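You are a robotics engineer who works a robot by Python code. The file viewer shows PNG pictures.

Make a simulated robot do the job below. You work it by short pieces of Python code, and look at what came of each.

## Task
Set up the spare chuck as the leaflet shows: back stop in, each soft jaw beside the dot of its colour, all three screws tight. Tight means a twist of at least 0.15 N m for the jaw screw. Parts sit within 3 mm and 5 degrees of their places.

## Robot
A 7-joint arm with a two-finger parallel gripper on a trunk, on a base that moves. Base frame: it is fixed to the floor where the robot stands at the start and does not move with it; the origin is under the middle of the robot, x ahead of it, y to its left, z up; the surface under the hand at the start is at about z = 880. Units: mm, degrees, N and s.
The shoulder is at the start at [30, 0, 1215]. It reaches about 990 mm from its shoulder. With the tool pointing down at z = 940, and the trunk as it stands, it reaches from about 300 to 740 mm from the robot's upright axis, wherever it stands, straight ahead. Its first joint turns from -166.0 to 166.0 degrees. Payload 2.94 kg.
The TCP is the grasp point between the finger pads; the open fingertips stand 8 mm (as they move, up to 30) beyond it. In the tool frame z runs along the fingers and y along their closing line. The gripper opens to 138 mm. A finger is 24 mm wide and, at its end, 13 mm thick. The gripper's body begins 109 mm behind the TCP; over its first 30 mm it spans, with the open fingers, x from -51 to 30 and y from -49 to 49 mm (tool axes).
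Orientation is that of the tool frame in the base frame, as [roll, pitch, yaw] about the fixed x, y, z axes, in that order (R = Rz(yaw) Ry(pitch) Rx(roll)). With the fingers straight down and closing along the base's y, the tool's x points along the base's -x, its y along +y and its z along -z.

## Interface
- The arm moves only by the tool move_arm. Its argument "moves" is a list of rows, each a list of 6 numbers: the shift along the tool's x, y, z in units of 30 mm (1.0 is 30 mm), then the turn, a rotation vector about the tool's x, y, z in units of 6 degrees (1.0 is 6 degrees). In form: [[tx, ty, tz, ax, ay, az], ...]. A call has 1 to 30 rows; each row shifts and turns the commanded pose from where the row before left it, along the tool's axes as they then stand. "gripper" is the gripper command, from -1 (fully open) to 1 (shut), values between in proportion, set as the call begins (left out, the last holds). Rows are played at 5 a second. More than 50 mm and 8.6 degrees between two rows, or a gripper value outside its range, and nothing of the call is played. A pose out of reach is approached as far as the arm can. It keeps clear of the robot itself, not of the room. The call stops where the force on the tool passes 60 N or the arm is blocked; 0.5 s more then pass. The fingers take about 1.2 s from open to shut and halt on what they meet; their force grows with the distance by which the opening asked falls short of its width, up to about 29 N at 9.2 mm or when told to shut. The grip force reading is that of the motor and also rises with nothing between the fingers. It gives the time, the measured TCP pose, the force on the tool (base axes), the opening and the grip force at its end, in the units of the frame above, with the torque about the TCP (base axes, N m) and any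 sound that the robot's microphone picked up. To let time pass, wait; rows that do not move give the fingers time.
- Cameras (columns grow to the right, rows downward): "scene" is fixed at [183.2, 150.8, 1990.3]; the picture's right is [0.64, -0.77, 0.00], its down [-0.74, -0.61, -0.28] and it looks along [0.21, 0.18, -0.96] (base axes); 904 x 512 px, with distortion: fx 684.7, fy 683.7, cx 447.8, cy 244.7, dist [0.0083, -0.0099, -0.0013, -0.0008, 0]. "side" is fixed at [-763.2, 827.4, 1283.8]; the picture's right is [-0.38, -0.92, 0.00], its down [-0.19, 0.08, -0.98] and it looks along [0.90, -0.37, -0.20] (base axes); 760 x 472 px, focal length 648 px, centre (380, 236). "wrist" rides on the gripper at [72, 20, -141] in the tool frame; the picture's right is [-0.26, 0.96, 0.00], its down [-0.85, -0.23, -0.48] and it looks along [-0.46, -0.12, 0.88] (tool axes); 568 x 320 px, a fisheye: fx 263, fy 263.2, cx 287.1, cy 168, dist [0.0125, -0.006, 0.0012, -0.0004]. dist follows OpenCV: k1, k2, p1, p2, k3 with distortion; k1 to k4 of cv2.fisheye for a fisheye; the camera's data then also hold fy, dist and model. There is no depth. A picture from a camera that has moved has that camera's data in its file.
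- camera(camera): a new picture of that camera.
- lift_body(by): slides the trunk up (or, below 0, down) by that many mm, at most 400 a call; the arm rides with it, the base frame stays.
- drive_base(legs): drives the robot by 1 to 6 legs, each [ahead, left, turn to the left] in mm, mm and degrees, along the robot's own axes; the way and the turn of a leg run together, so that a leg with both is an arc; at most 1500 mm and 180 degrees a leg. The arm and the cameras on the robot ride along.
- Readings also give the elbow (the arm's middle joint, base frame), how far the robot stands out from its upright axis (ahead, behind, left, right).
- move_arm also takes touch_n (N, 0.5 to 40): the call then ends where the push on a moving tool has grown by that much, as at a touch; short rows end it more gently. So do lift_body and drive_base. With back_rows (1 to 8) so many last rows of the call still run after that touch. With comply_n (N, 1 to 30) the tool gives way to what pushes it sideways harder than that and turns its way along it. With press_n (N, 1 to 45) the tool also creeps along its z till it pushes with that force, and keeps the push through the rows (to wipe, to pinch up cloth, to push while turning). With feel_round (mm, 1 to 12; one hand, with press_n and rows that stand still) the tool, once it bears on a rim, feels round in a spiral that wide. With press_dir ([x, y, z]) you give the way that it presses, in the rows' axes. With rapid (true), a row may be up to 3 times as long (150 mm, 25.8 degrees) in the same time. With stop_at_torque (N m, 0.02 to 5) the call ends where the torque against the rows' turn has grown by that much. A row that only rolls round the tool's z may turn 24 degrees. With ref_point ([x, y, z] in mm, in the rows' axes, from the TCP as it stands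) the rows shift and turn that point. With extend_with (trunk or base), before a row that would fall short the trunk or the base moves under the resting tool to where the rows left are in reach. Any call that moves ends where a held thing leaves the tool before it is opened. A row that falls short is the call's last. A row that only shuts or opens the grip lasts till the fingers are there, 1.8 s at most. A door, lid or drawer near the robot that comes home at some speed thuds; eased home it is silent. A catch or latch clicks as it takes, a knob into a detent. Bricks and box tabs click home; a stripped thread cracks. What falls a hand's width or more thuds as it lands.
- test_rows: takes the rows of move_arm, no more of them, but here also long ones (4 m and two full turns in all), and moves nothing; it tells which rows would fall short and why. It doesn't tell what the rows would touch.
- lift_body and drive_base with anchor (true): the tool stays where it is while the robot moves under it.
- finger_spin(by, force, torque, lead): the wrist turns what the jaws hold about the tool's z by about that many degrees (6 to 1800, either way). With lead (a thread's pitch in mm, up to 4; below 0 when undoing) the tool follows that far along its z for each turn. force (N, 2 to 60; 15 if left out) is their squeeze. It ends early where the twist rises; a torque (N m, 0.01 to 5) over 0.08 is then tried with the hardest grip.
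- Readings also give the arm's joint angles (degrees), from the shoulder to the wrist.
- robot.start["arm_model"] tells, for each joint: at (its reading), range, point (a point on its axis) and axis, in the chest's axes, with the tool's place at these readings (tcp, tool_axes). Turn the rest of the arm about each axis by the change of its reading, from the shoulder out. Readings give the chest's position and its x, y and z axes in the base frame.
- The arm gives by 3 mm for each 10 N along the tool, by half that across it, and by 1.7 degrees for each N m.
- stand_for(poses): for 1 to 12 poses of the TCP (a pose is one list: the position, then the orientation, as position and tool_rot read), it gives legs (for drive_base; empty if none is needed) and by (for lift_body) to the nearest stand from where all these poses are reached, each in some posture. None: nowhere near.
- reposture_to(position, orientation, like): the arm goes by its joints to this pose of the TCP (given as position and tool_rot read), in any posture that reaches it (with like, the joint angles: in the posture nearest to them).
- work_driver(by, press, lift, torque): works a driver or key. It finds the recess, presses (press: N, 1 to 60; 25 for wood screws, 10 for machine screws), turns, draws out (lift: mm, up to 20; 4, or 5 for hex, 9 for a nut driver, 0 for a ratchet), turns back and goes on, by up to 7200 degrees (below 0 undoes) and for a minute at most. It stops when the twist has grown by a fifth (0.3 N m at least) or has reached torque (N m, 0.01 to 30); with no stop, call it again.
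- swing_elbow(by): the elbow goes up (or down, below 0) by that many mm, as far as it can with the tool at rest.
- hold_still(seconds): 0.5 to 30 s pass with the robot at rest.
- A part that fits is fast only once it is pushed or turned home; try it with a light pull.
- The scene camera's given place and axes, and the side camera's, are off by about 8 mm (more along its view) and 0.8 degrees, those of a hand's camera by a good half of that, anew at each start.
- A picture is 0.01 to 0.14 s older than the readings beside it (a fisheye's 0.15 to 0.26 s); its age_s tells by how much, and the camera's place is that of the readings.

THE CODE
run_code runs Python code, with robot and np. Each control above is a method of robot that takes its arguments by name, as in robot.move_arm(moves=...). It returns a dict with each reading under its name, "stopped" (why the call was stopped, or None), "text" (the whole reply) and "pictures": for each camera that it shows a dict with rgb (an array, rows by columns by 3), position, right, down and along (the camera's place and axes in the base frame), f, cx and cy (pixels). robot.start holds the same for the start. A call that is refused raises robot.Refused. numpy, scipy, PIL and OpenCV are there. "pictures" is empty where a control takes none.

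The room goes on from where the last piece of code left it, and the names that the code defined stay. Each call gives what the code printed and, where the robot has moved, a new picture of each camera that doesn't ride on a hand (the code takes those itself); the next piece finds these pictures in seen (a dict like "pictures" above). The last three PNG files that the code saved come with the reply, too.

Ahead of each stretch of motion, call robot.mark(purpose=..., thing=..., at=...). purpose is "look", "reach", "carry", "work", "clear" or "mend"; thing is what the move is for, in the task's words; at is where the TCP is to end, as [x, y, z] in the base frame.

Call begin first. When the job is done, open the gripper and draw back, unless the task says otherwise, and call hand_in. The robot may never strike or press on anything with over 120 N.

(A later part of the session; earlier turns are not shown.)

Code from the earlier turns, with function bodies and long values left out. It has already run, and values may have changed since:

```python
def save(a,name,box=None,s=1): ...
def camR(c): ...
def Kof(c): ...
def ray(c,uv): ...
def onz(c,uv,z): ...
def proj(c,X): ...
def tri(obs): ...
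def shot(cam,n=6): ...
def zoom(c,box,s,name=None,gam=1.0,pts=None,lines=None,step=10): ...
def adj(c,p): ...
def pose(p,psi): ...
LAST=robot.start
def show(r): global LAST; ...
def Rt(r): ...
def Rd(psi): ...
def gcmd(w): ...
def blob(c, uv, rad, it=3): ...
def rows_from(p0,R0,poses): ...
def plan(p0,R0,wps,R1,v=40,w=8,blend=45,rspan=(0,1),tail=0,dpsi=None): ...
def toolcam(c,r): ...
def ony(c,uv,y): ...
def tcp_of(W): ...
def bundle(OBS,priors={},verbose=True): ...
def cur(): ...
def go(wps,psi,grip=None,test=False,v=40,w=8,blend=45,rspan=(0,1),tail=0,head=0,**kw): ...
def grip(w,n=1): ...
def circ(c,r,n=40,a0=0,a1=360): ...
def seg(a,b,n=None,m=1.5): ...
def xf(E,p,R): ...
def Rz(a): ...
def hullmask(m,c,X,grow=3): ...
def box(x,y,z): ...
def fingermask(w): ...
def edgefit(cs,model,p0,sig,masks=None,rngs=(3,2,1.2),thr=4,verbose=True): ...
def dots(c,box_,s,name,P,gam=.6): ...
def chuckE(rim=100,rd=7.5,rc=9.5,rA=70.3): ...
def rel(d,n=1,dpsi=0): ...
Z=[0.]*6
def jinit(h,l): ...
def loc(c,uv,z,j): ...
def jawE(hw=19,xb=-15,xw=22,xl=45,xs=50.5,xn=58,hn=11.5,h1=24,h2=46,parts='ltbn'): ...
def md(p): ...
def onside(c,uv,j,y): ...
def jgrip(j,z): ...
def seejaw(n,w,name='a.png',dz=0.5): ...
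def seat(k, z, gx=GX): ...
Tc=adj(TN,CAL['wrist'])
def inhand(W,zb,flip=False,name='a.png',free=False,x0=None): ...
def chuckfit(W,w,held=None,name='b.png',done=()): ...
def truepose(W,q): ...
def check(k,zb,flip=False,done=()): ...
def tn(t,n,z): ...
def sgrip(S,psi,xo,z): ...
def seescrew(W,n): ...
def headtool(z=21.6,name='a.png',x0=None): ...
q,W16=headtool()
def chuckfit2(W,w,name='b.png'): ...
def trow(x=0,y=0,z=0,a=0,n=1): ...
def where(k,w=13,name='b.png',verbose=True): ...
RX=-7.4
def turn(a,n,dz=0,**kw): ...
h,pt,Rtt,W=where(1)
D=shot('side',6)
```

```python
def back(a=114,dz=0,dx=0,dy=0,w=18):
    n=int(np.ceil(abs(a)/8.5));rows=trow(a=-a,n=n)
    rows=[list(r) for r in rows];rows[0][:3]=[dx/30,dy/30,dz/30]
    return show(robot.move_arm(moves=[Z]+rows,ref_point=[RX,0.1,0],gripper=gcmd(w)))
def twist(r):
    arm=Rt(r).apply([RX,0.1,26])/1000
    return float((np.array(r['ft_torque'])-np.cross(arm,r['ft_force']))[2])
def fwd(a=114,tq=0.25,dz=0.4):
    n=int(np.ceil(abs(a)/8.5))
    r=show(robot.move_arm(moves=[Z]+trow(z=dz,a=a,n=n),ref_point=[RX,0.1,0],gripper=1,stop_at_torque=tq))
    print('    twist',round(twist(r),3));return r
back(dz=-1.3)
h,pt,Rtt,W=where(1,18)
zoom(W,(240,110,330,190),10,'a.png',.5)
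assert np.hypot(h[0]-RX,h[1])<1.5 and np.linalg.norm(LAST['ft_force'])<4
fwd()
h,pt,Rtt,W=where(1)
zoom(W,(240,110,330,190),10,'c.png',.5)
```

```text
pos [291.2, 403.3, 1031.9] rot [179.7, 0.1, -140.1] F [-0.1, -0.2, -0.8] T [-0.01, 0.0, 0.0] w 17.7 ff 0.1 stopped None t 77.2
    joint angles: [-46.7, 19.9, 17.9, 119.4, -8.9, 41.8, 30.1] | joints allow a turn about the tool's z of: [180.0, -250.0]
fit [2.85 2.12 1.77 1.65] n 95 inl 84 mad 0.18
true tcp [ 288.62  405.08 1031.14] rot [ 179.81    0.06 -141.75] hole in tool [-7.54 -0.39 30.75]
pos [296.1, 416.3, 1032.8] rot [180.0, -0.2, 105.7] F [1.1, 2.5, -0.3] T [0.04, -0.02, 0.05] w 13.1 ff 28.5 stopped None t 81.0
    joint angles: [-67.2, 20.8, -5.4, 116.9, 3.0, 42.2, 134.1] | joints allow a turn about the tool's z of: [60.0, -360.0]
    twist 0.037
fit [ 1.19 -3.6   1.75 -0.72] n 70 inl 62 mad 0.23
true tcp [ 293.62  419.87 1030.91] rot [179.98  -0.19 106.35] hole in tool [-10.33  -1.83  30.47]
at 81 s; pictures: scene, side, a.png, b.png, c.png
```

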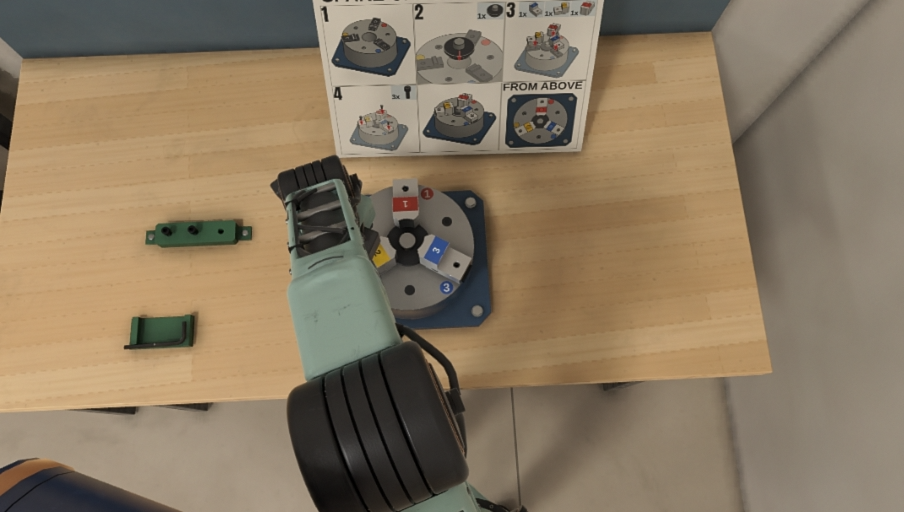

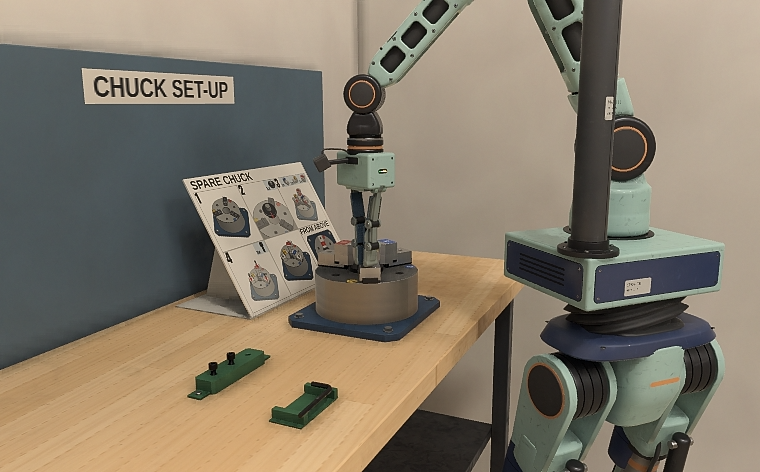

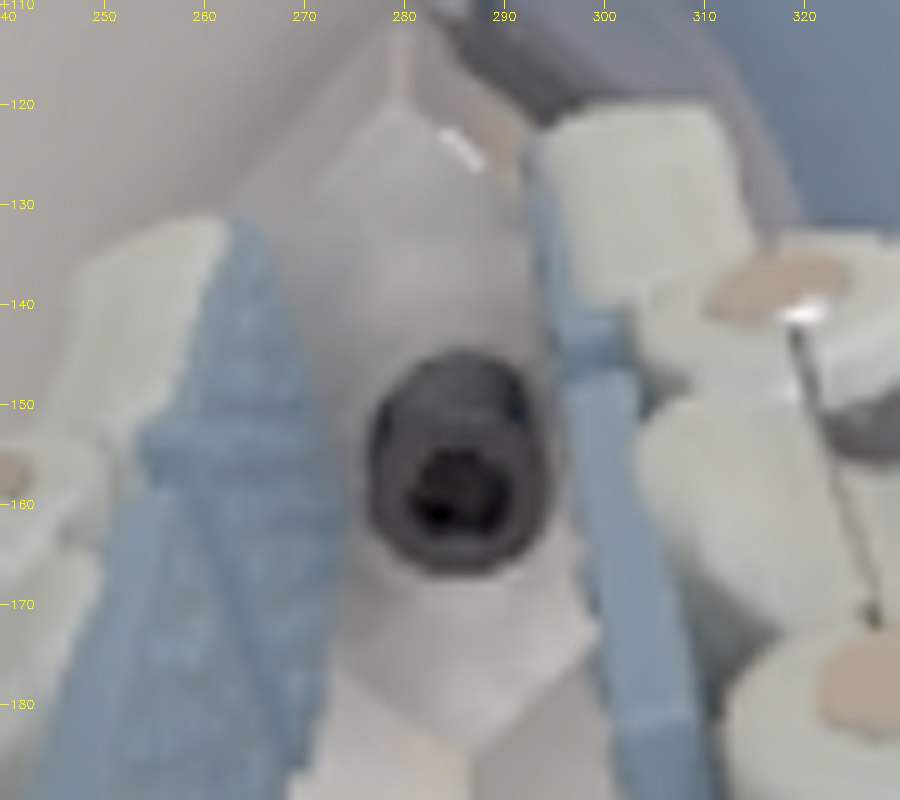

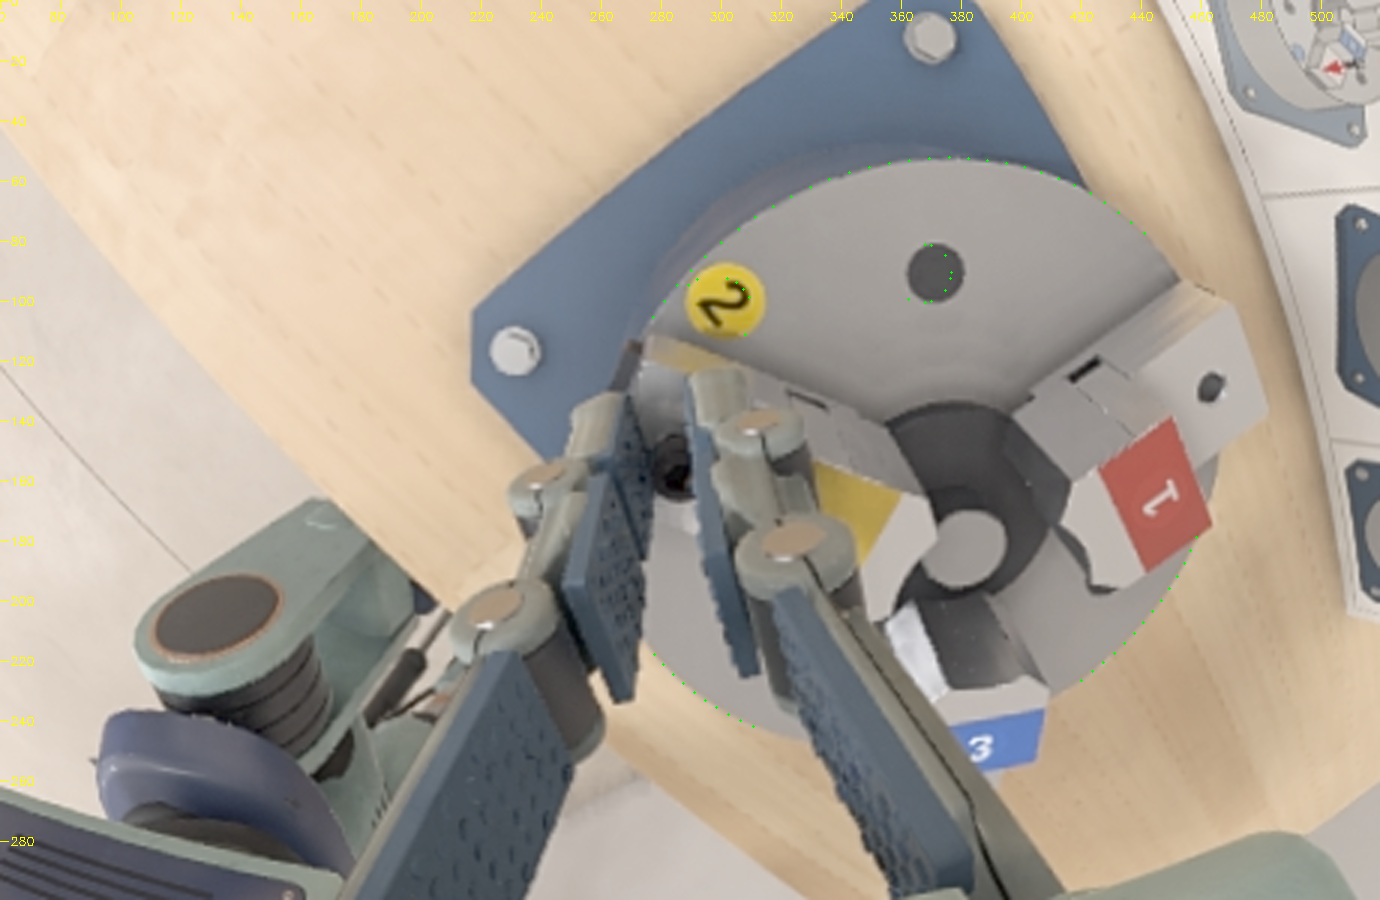

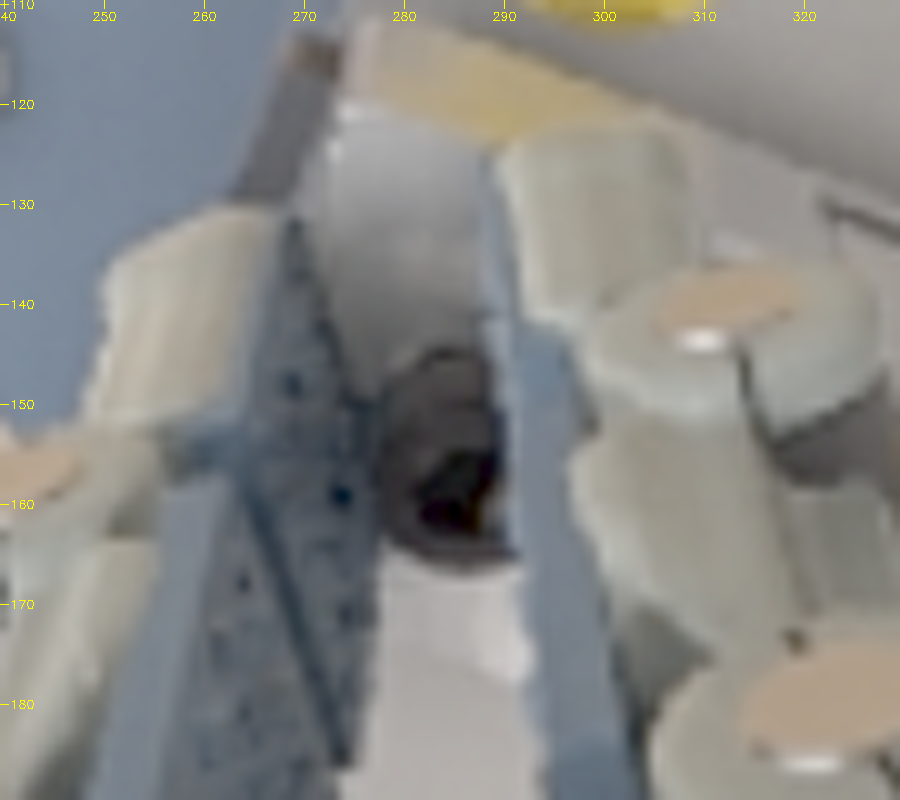

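```python
import time
def run(maxn):
    for i in range(maxn):
        r=back(dz=-0.45)
        if r['stopped'] or np.linalg.norm(r['ft_force'])>4: print('HALT back');return
        r=fwd()
        if r['stopped'] or twist(r)>0.13 or np.linalg.norm(r['ft_force'])>10: print('HALT fwd');return
run(4)
time.sleep(0.4)
h,pt,Rtt,W=where(1)
zoom(W,(240,110,330,190),10,'c.png',.5)
D=shot('side',6);zoom(D,(335,220,405,290),14,'a.png',0.6)
```

```text
pos [290.8, 403.8, 1032.5] rot [180.0, 0.1, -140.0] F [0.9, -0.1, 0.3] T [-0.01, 0.01, 0.03] w 17.7 ff 0.0 stopped None t 84.7
    joint angles: [-46.6, 19.9, 18.2, 119.4, -9.2, 42.0, 30.4] | joints allow a turn about the tool's z of: [180.0, -250.0]
pos [294.6, 417.0, 1032.8] rot [179.8, -0.2, 105.8] F [2.3, 2.3, -0.1] T [0.05, 0.0, 0.02] w 13.0 ff 29.0 stopped None t 88.7
    joint angles: [-67.1, 20.6, -5.1, 117.0, 2.7, 42.2, 134.3] | joints allow a turn about the tool's z of: [60.0, -360.0]
    twist -0.001
pos [290.4, 405.0, 1033.1] rot [179.9, 0.1, -139.9] F [-0.2, 0.8, 0.0] T [0.06, 0.01, 0.05] w 17.9 ff 0.1 stopped None t 92.6
    joint angles: [-46.4, 19.8, 18.4, 119.4, -9.2, 41.9, 30.6] | joints allow a turn about the tool's z of: [180.0, -250.0]
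pos [293.6, 417.3, 1032.0] rot [179.8, -0.2, 105.4] F [1.0, 2.4, 0.0] T [0.06, 0.05, 0.07] w 12.9 ff 28.7 stopped None t 96.5
    joint angles: [-67.0, 20.5, -4.9, 117.0, 2.5, 42.1, 134.9] | joints allow a turn about the tool's z of: [60.0, -360.0]
    twist 0.058
pos [292.0, 405.0, 1034.4] rot [-179.8, -0.1, -140.4] F [-0.3, 0.4, 0.2] T [0.02, 0.01, 0.01] w 18.1 ff 0.1 stopped None t 100.5
    joint angles: [-46.2, 20.0, 18.6, 119.0, -9.3, 42.5, 30.8] | joints allow a turn about the tool's z of: [180.0, -250.0]
pos [296.1, 416.7, 1034.6] rot [-180.0, -0.2, 105.7] F [1.4, 0.9, -0.2] T [0.01, -0.03, 0.02] w 13.0 ff 28.8 stopped None t 104.4
    joint angles: [-66.6, 20.5, -4.6, 116.9, 2.6, 42.5, 134.5] | joints allow a turn about the tool's z of: [60.0, -360.0]
    twist 0.008
pos [290.0, 404.9, 1034.3] rot [179.8, 0.2, -140.2] F [0.4, -0.3, -0.7] T [-0.03, -0.03, 0.01] w 17.8 ff 0.1 stopped None t 108.1
    joint angles: [-46.0, 19.7, 18.8, 119.5, -9.2, 42.0, 30.7] | joints allow a turn about the tool's z of: [180.0, -250.0]
pos [294.7, 417.6, 1034.8] rot [179.7, -0.2, 105.8] F [1.2, 3.3, 0.3] T [0.07, 0.04, 0.05] w 13.1 ff 28.9 stopped None t 112.0
    joint angles: [-66.5, 20.5, -4.4, 116.9, 2.3, 42.4, 134.7] | joints allow a turn about the tool's z of: [60.0, -360.0]
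    twist 0.034
fit [ 2.63  0.81  1.69 -1.27] n 109 inl 103 mad 0.21
true tcp [ 291.86  416.25 1033.16] rot [179.76  -0.29 107.07] hole in tool [-7.42  0.65 32.73]
at 112 s; pictures: scene, side, b.png, c.png, a.png
```

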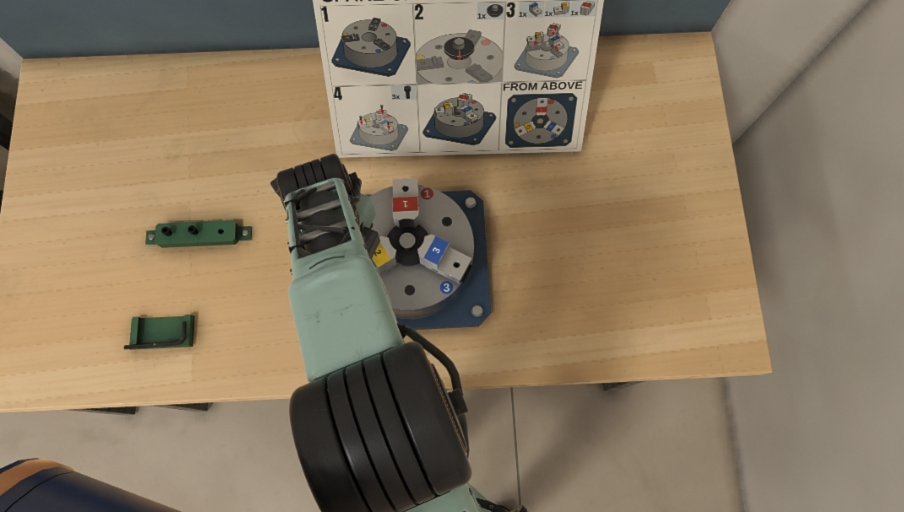

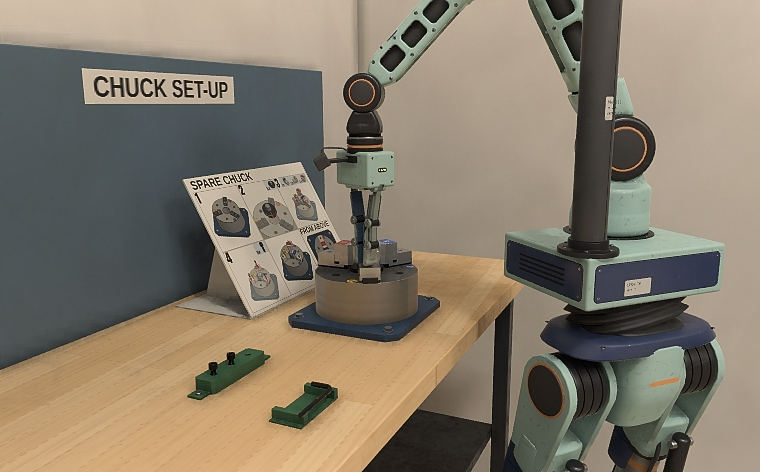

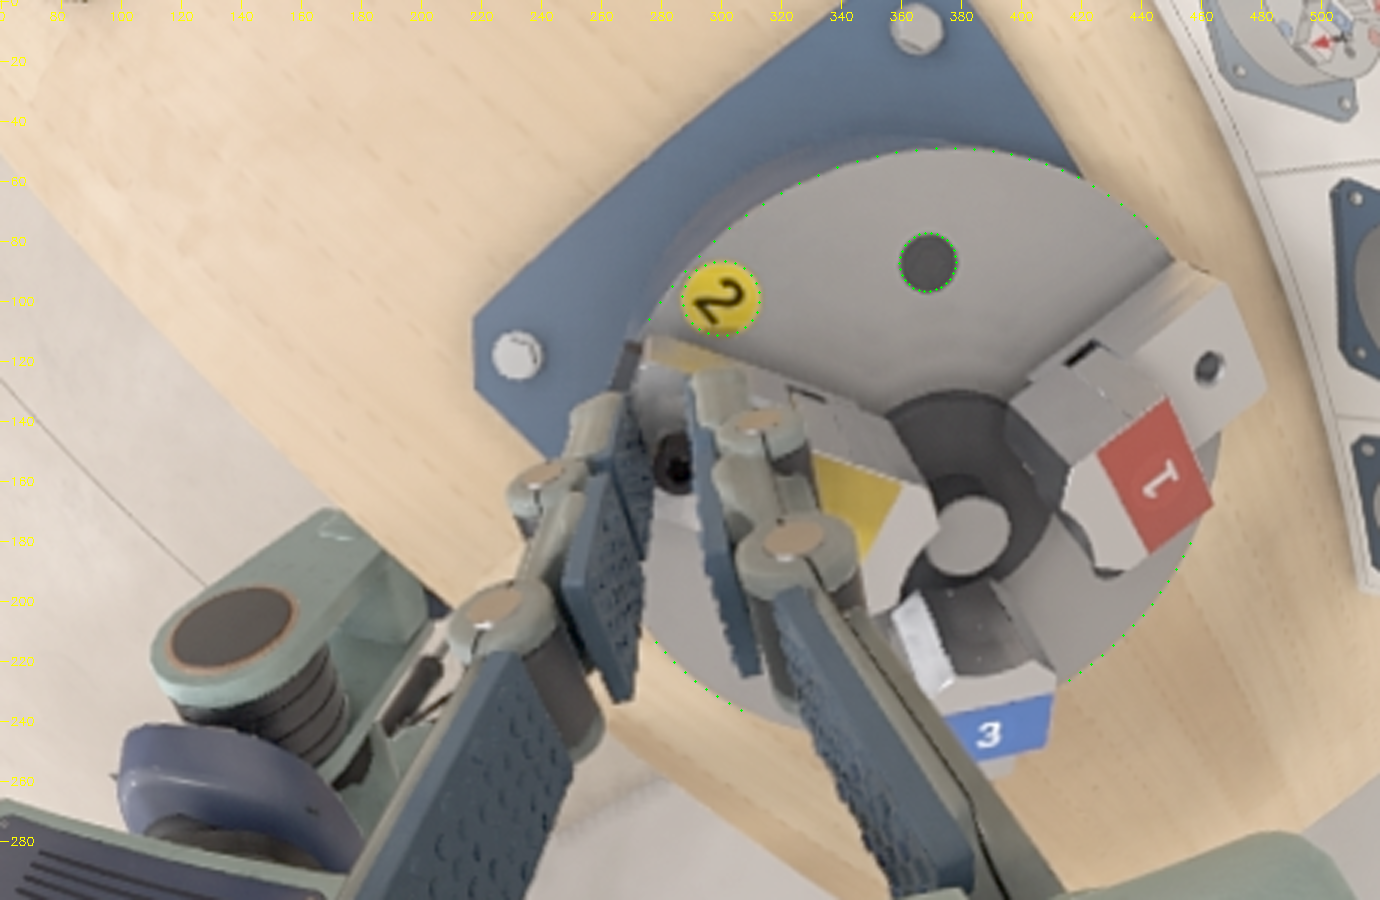

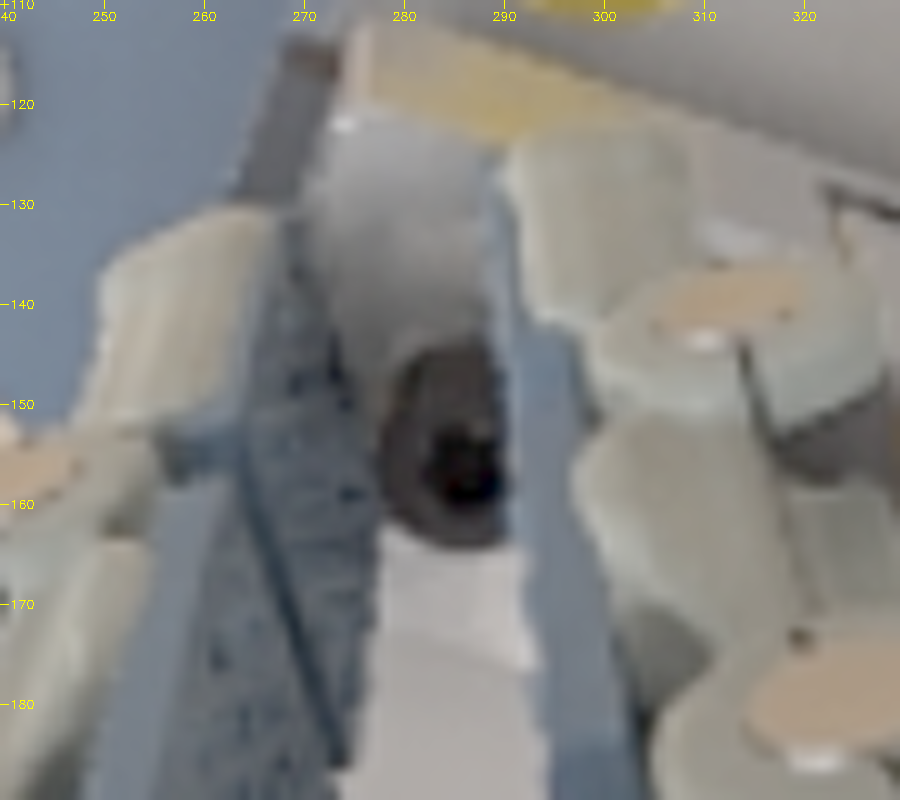

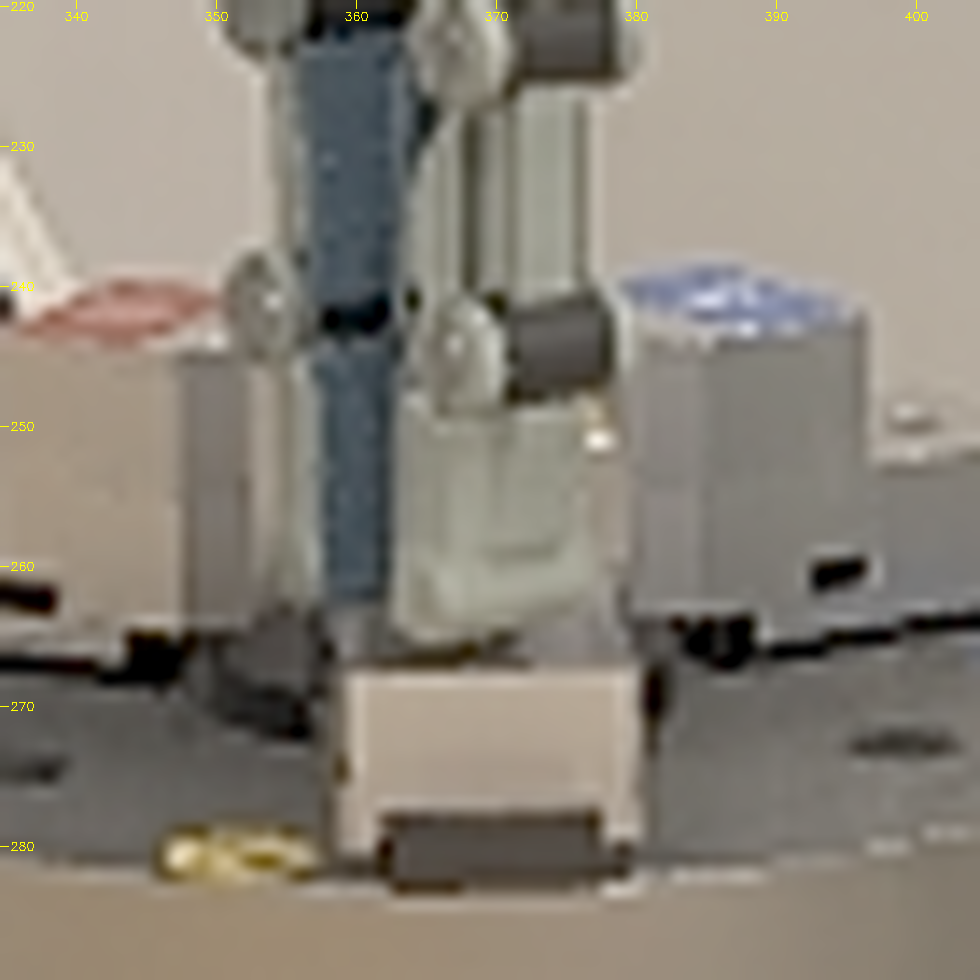

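```python
def headz(k,w=13,name='a.png'):
    h,pt,Rtt,W=where(k,w)
    T=dict(Tc);T['rgb']=W['rgb']
    q,P=edgefit(T,lambda p:circ((h[0],p[1],p[0]),6.5,14,165,235),[h[2]-9,h[1]],[4,.3],None,rngs=(4,2,1.2),verbose=False)
    dots(T,(250,110,320,185),12,name,P[0],.5)
    print('head top over step',round(h[2]-q[0],2));return h,pt
h,pt=headz(1)
for W_,xx in((W16,-7.8),):
    T=dict(Tc);T['rgb']=W_['rgb']
    for xx in(-7.0,-7.4,-7.8):
        q,P=edgefit(T,lambda p:circ((xx,p[1],p[0]),6.5,14,165,235),[21.6,0.1],[4,.3],None,rngs=(4,2,1.2),verbose=False);print(xx,q,31.66-q[0])
```

```text
fit [ 2.65  0.78  1.62 -1.28] n 109 inl 98 mad 0.25
true tcp [ 291.85  416.26 1033.23] rot [179.76  -0.29 107.07] hole in tool [-7.45  0.66 32.8 ]
head top over step 10.48
-7.0 [19.49  0.54] 12.165599630237466
-7.4 [20.2   0.43] 11.460774587390887
-7.8 [21.01  0.32] 10.647632985980845
at 112 s; pictures: b.png, a.png
```

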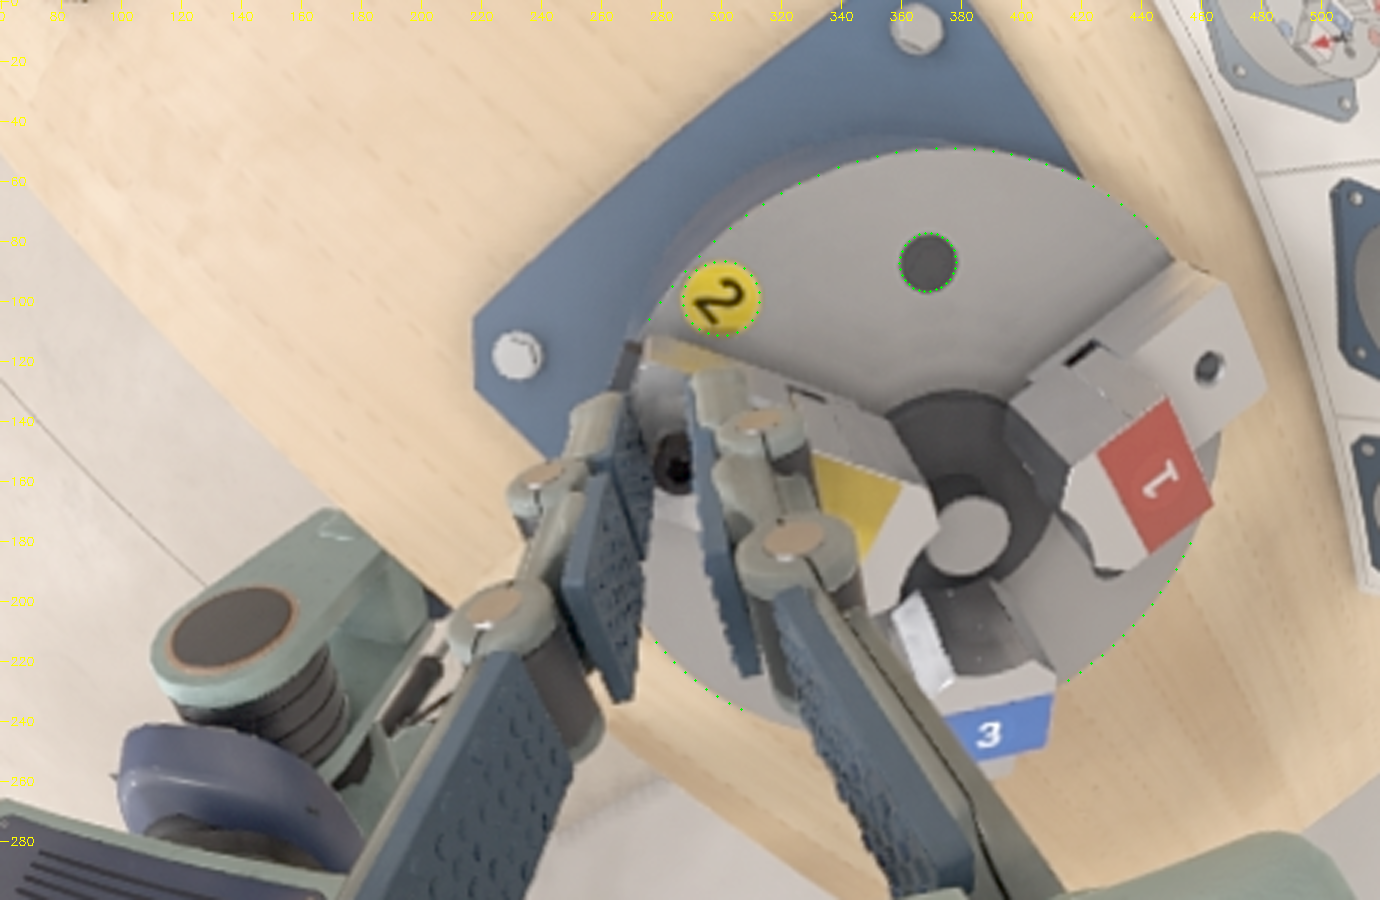

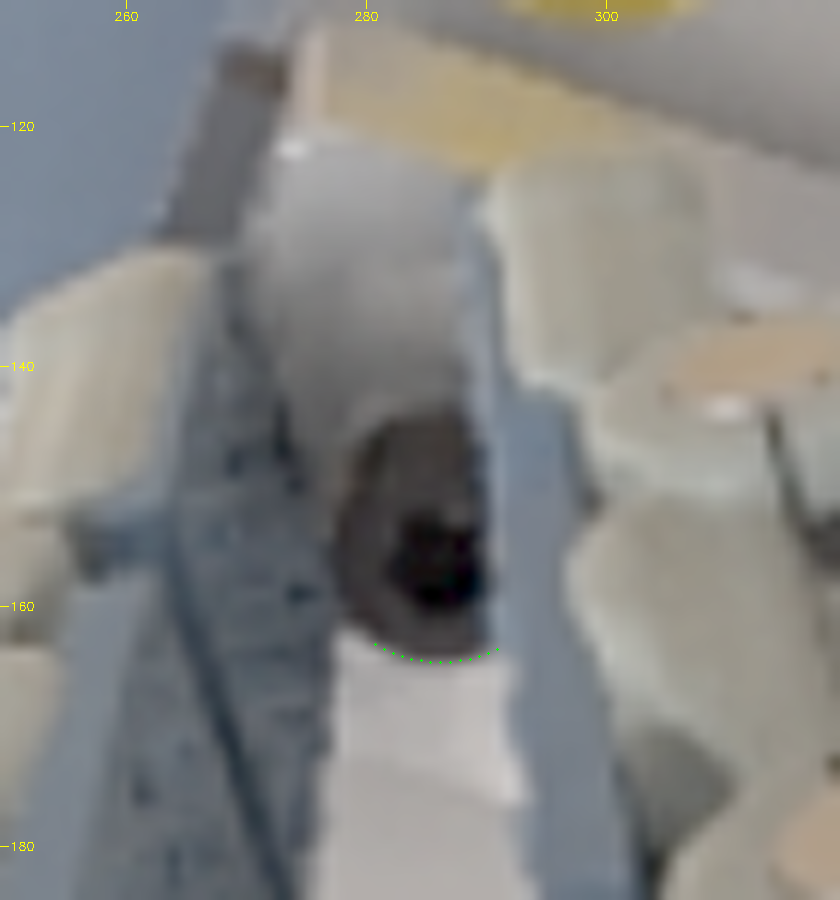

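```python
r=show(robot.move_arm(moves=trow(z=-1.6)+[Z]*3))
h,pt=headz(1)
```

```text
pos [294.7, 417.6, 1034.8] rot [179.8, -0.2, 105.8] F [0.3, 3.6, -3.6] T [0.13, 0.03, 0.04] w 13.1 ff 29.2 stopped None t 112.8
    mean force: [-0.32, 3.04, -2.08] | joint angles: [-66.5, 20.4, -4.4, 116.9, 2.4, 42.4, 134.7] | joints allow a turn about the tool's z of: [60.0, -360.0]
fit [ 2.92  2.29  1.55 -0.14] n 109 inl 105 mad 0.16
true tcp [ 292.19  416.36 1033.3 ] rot [179.8   -0.3  105.91] hole in tool [-7.43  0.48 32.87]
head top over step 10.5
at 113 s; pictures: scene, side, b.png, a.png
```

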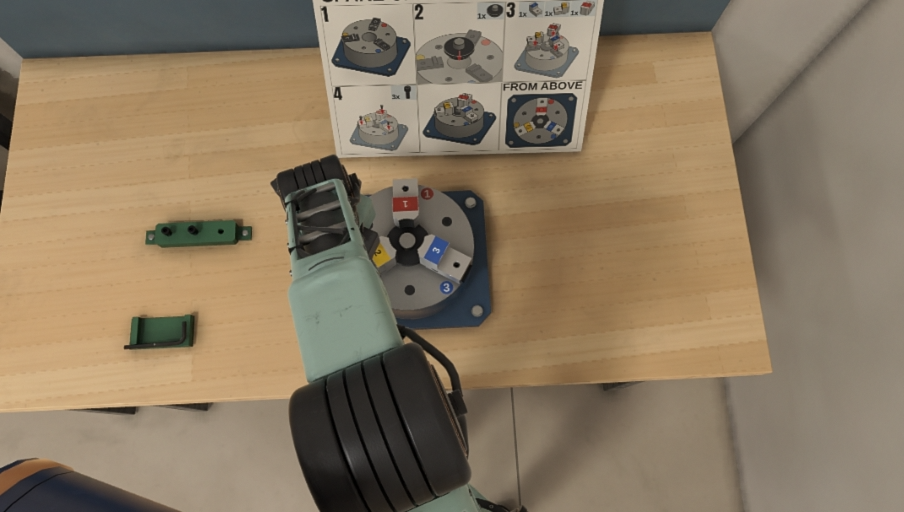

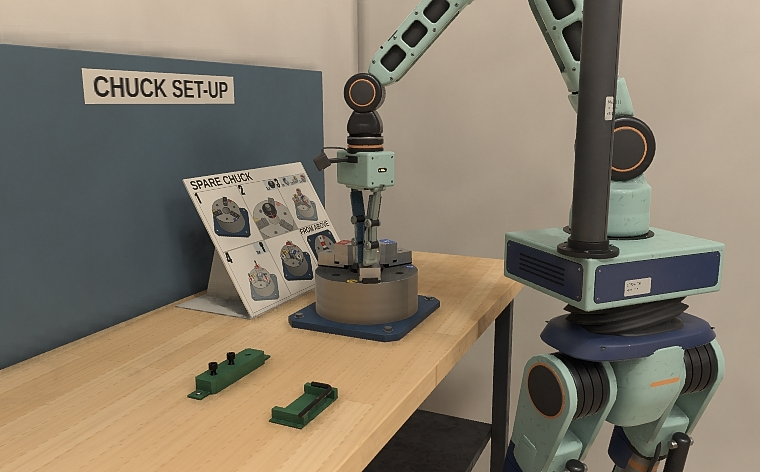

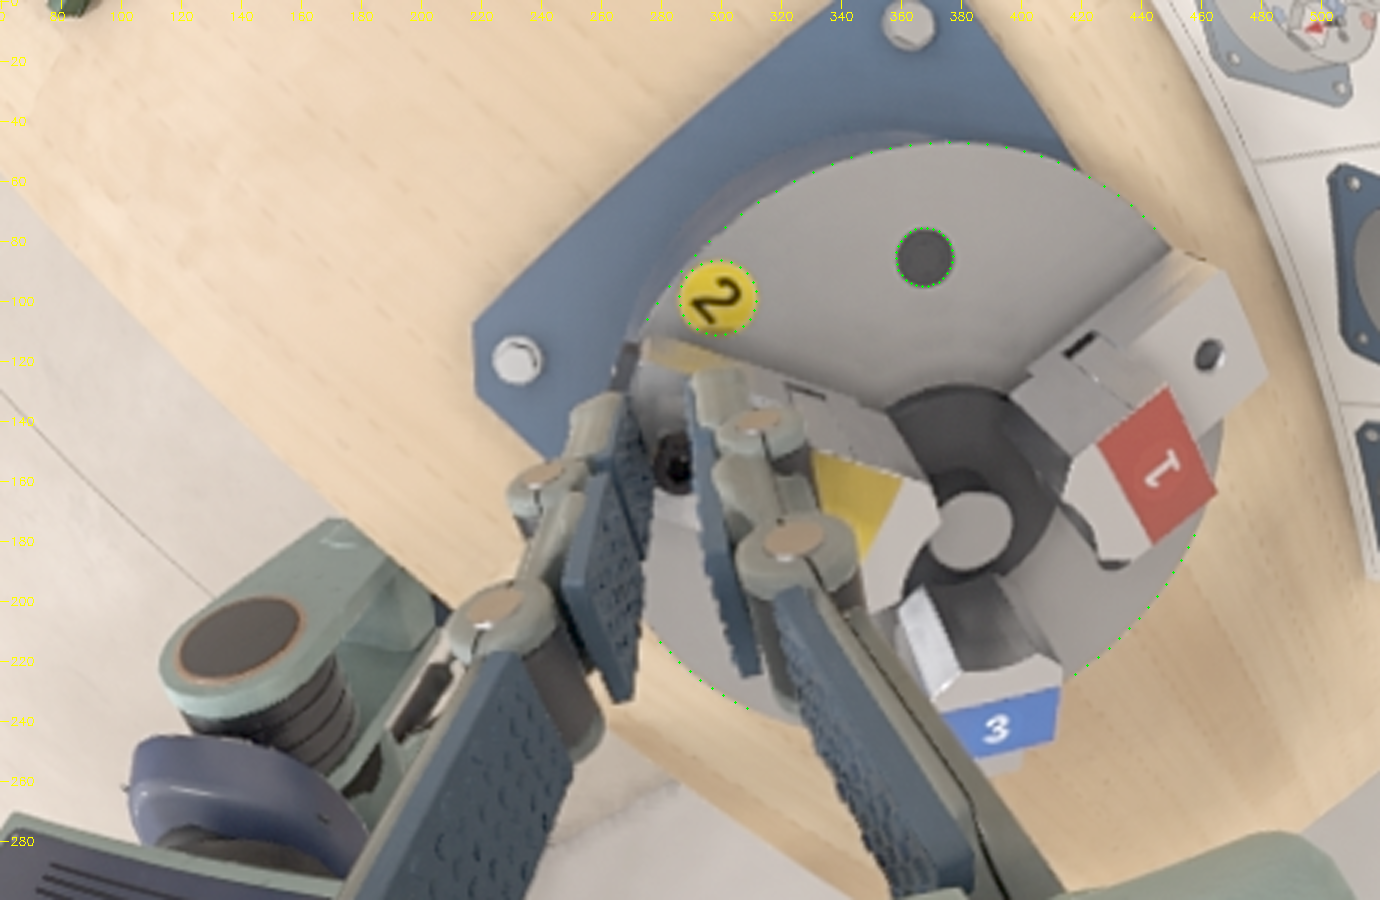

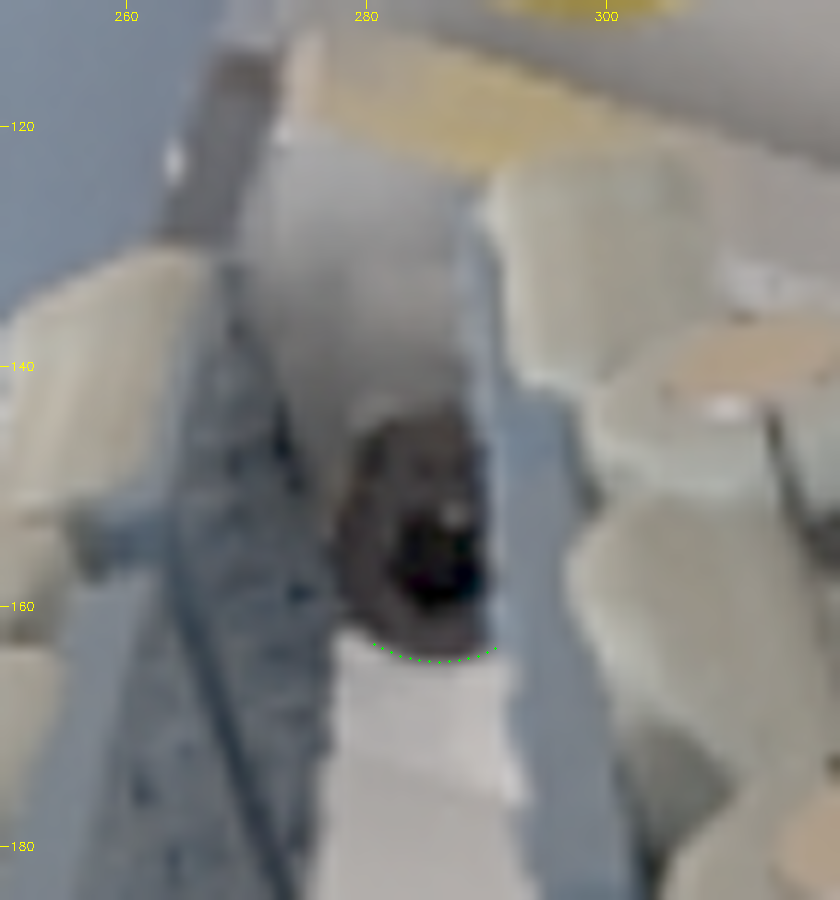

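```python
def run(maxn,dz0=-0.2):
    for i in range(maxn):
        r=back(dz=dz0 if i==0 else -0.2)
        if r['stopped'] or np.linalg.norm(r['ft_force'])>4: print('HALT back');return
        r=fwd()
        if r['stopped'] or twist(r)>0.13 or np.linalg.norm(r['ft_force'])>10: print('HALT fwd');return
run(4,2.0)
h,pt=headz(1)
```

```text
pos [291.2, 403.6, 1034.8] rot [-179.9, -0.1, -140.3] F [-0.4, 0.3, -0.3] T [-0.03, 0.0, -0.01] w 18.0 ff 0.1 stopped None t 116.8
    joint angles: [-46.2, 19.9, 18.9, 119.3, -9.6, 42.3, 31.3] | joints allow a turn about the tool's z of: [180.0, -250.0]
pos [294.1, 418.0, 1032.5] rot [179.7, -0.1, 105.5] F [-0.5, 3.0, 0.6] T [0.12, 0.03, 0.01] w 12.7 ff 28.6 stopped None t 120.7
    joint angles: [-66.6, 20.5, -4.4, 116.9, 2.2, 42.4, 135.3] | joints allow a turn about the tool's z of: [60.0, -360.0]
    twist 0.007
pos [290.8, 403.6, 1032.9] rot [-179.8, 0.0, -140.0] F [-0.2, -1.1, -0.4] T [0.0, 0.0, -0.02] w 17.9 ff 0.1 stopped None t 124.4
    joint angles: [-45.9, 19.9, 19.1, 119.2, -9.6, 42.4, 31.0] | joints allow a turn about the tool's z of: [180.0, -250.0]
pos [294.9, 418.9, 1033.7] rot [180.0, -0.3, 105.7] F [0.4, 2.9, 0.6] T [0.05, 0.01, 0.02] w 11.6 ff 28.8 stopped None t 128.2
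    joint angles: [-66.2, 20.5, -4.1, 116.8, 2.4, 42.5, 134.7] | joints allow a turn about the tool's z of: [60.0, -360.0]
    twist 0.011
pos [290.8, 403.3, 1034.3] rot [-179.9, 0.1, -140.1] F [-0.2, 0.2, 0.0] T [-0.03, -0.04, -0.02] w 17.7 ff 0.1 stopped None t 131.9
    joint angles: [-45.9, 19.8, 19.2, 119.3, -9.8, 42.3, 31.2] | joints allow a turn about the tool's z of: [180.0, -250.0]
pos [296.2, 418.4, 1034.5] rot [179.9, -0.1, 105.6] F [0.3, 3.6, 0.5] T [0.13, -0.06, 0.06] w 11.4 ff 28.3 stopped None t 135.7
    joint angles: [-66.3, 20.5, -4.1, 116.8, 2.0, 42.5, 135.3] | joints allow a turn about the tool's z of: [60.0, -360.0]
    twist 0.05
pos [289.8, 403.7, 1034.9] rot [-179.9, 0.1, -140.1] F [-0.4, -0.3, -0.7] T [-0.01, -0.01, 0.0] w 17.8 ff 0.0 stopped None t 139.4
    joint angles: [-45.7, 19.8, 19.3, 119.3, -9.7, 42.2, 31.0] | joints allow a turn about the tool's z of: [180.0, -250.0]
pos [294.8, 417.9, 1035.0] rot [179.8, -0.3, 105.6] F [1.7, 3.7, 0.8] T [0.06, 0.02, 0.02] w 11.5 ff 28.1 stopped None t 143.2
    joint angles: [-66.0, 20.3, -3.9, 117.0, 2.1, 42.3, 135.1] | joints allow a turn about the tool's z of: [60.0, -360.0]
    twist 0.0
fit [ 0.71 -3.78  0.84 -3.1 ] n 109 inl 106 mad 0.17
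true tcp [ 291.86  416.17 1033.81] rot [179.81  -0.39 108.61] hole in tool [-7.43  0.51 33.36]
head top over step 9.41
at 143 s; pictures: scene, side, b.png, a.png
```

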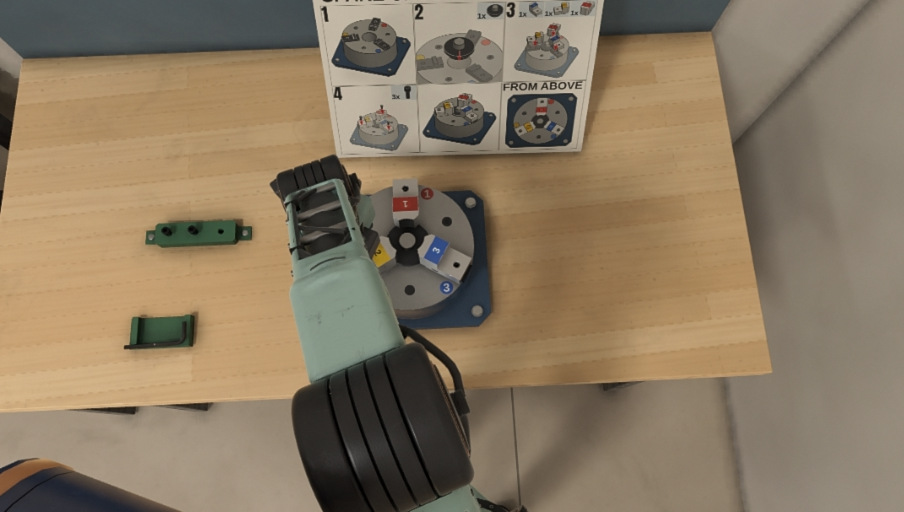

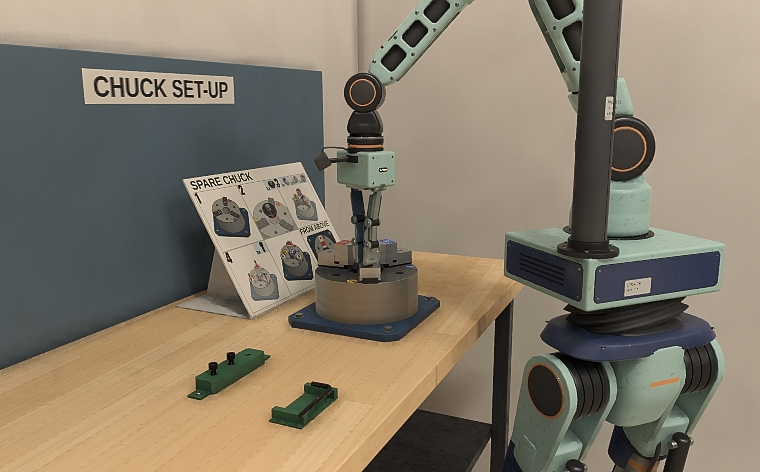

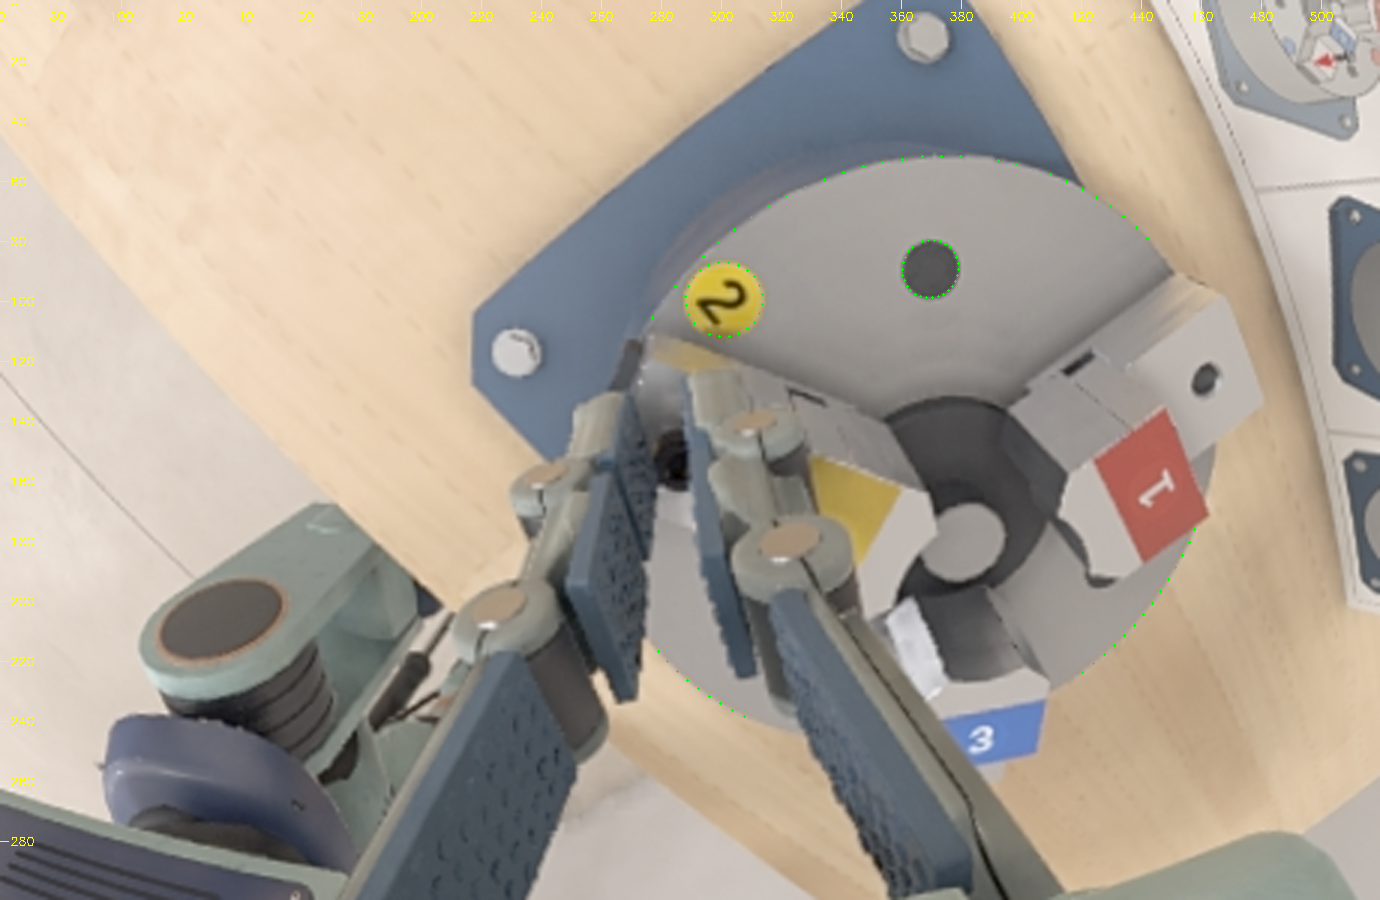

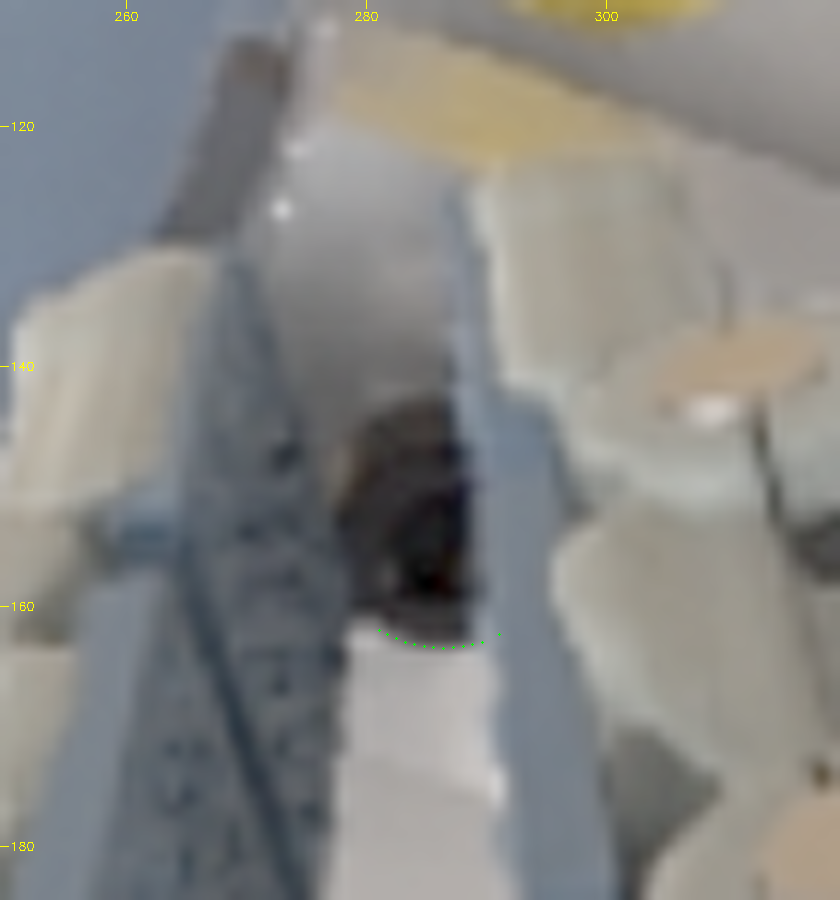

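```python
def run(k,maxn,dz0,zt=31.7):
    dz=dz0
    for i in range(maxn):
        r=back(dz=dz)
        if r['stopped'] or np.linalg.norm(r['ft_force'])>4: print('HALT back');return
        r=fwd()
        h,pt=headz(k)
        dz=float(np.clip(0.7*(h[2]-zt),-0.8,1.2))
        if r['stopped'] or twist(r)>0.11 or np.linalg.norm(r['ft_force'])>10: print('HALT fwd');return
def fwd(a=114,tq=0.25,dz=0.4):
    n=int(np.ceil(abs(a)/8.5))
    r=show(robot.move_arm(moves=[Z]+trow(z=dz,a=a,n=n)+[Z],ref_point=[RX,0.1,0],gripper=1,stop_at_torque=tq))
    print('    twist',round(twist(r),3));return r
run(1,3,2.0)
```

```text
pos [290.8, 403.4, 1032.0] rot [-179.9, 0.1, -140.1] F [0.6, -0.5, -0.4] T [0.03, 0.01, 0.02] w 17.6 ff 0.1 stopped None t 146.9
    joint angles: [-45.6, 20.1, 19.5, 119.4, -10.2, 41.9, 31.5] | joints allow a turn about the tool's z of: [180.0, -250.0]
pos [294.7, 417.2, 1033.2] rot [-180.0, -0.2, 105.7] F [1.2, 2.9, -0.1] T [0.09, 0.06, 0.0] w 11.6 ff 29.1 stopped None t 150.7
    joint angles: [-65.9, 20.7, -3.8, 116.9, 2.2, 42.2, 134.9] | joints allow a turn about the tool's z of: [60.0, -360.0]
    twist -0.014
fit [ 0.24 -2.47  1.94 -3.11] n 107 inl 99 mad 0.21
true tcp [ 291.8   416.08 1031.05] rot [179.84  -0.29 108.76] hole in tool [-7.29  0.6  30.62]
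head top over step 8.68
pos [290.2, 404.8, 1033.6] rot [-180.0, 0.1, -140.2] F [0.1, -0.7, 0.2] T [-0.02, 0.0, -0.01] w 17.4 ff 0.0 stopped None t 154.4
    joint angles: [-45.5, 20.0, 19.6, 119.3, -9.8, 42.2, 31.3] | joints allow a turn about the tool's z of: [180.0, -250.0]
pos [295.3, 416.3, 1032.7] rot [179.8, -0.3, 105.3] F [1.5, 3.2, 0.0] T [0.07, 0.06, 0.01] w 11.6 ff 28.9 stopped None t 158.3
    joint angles: [-66.1, 20.5, -3.9, 117.0, 2.1, 42.2, 135.4] | joints allow a turn about the tool's z of: [60.0, -360.0]
    twist -0.007
fit [ 1.05  0.01  1.19 -1.76] n 107 inl 100 mad 0.2
true tcp [ 291.88  416.2  1032.38] rot [179.68  -0.42 107.08] hole in tool [-7.44  0.61 31.93]
head top over step 8.05
pos [290.4, 404.2, 1034.0] rot [-179.9, 0.1, -140.0] F [0.4, -0.4, -0.2] T [0.0, 0.01, 0.0] w 17.5 ff 0.2 stopped None t 162.1
    joint angles: [-45.5, 20.0, 19.6, 119.3, -10.0, 42.1, 31.3] | joints allow a turn about the tool's z of: [180.0, -250.0]
pos [288.9, 413.1, 1032.5] rot [179.8, 0.0, 146.8] F [0.9, 0.5, 0.1] T [0.03, -0.03, -0.01] w 11.7 ff 29.1 stopped stopped in row 11: the torque grew by the amount asked; the commanded pose is now the measured one t 165.1
    joint angles: [-59.1, 20.0, 4.7, 117.8, -2.5, 42.0, 98.4] | joints allow a turn about the tool's z of: [100.0, -320.0] | stopped in row 11: the torque grew by the amount asked; the commanded pose is now the measured one
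    twist -0.017
fit [ 0.86  0.66  1.15 -0.14] n 78 inl 78 mad 0.12
true tcp [ 288.25  413.11 1032.06] rot [179.8   -0.01 146.83] hole in tool [-7.41  0.45 31.66]
head top over step 7.83
HALT fwd
at 165 s; pictures: scene, side, b.png, a.png
```

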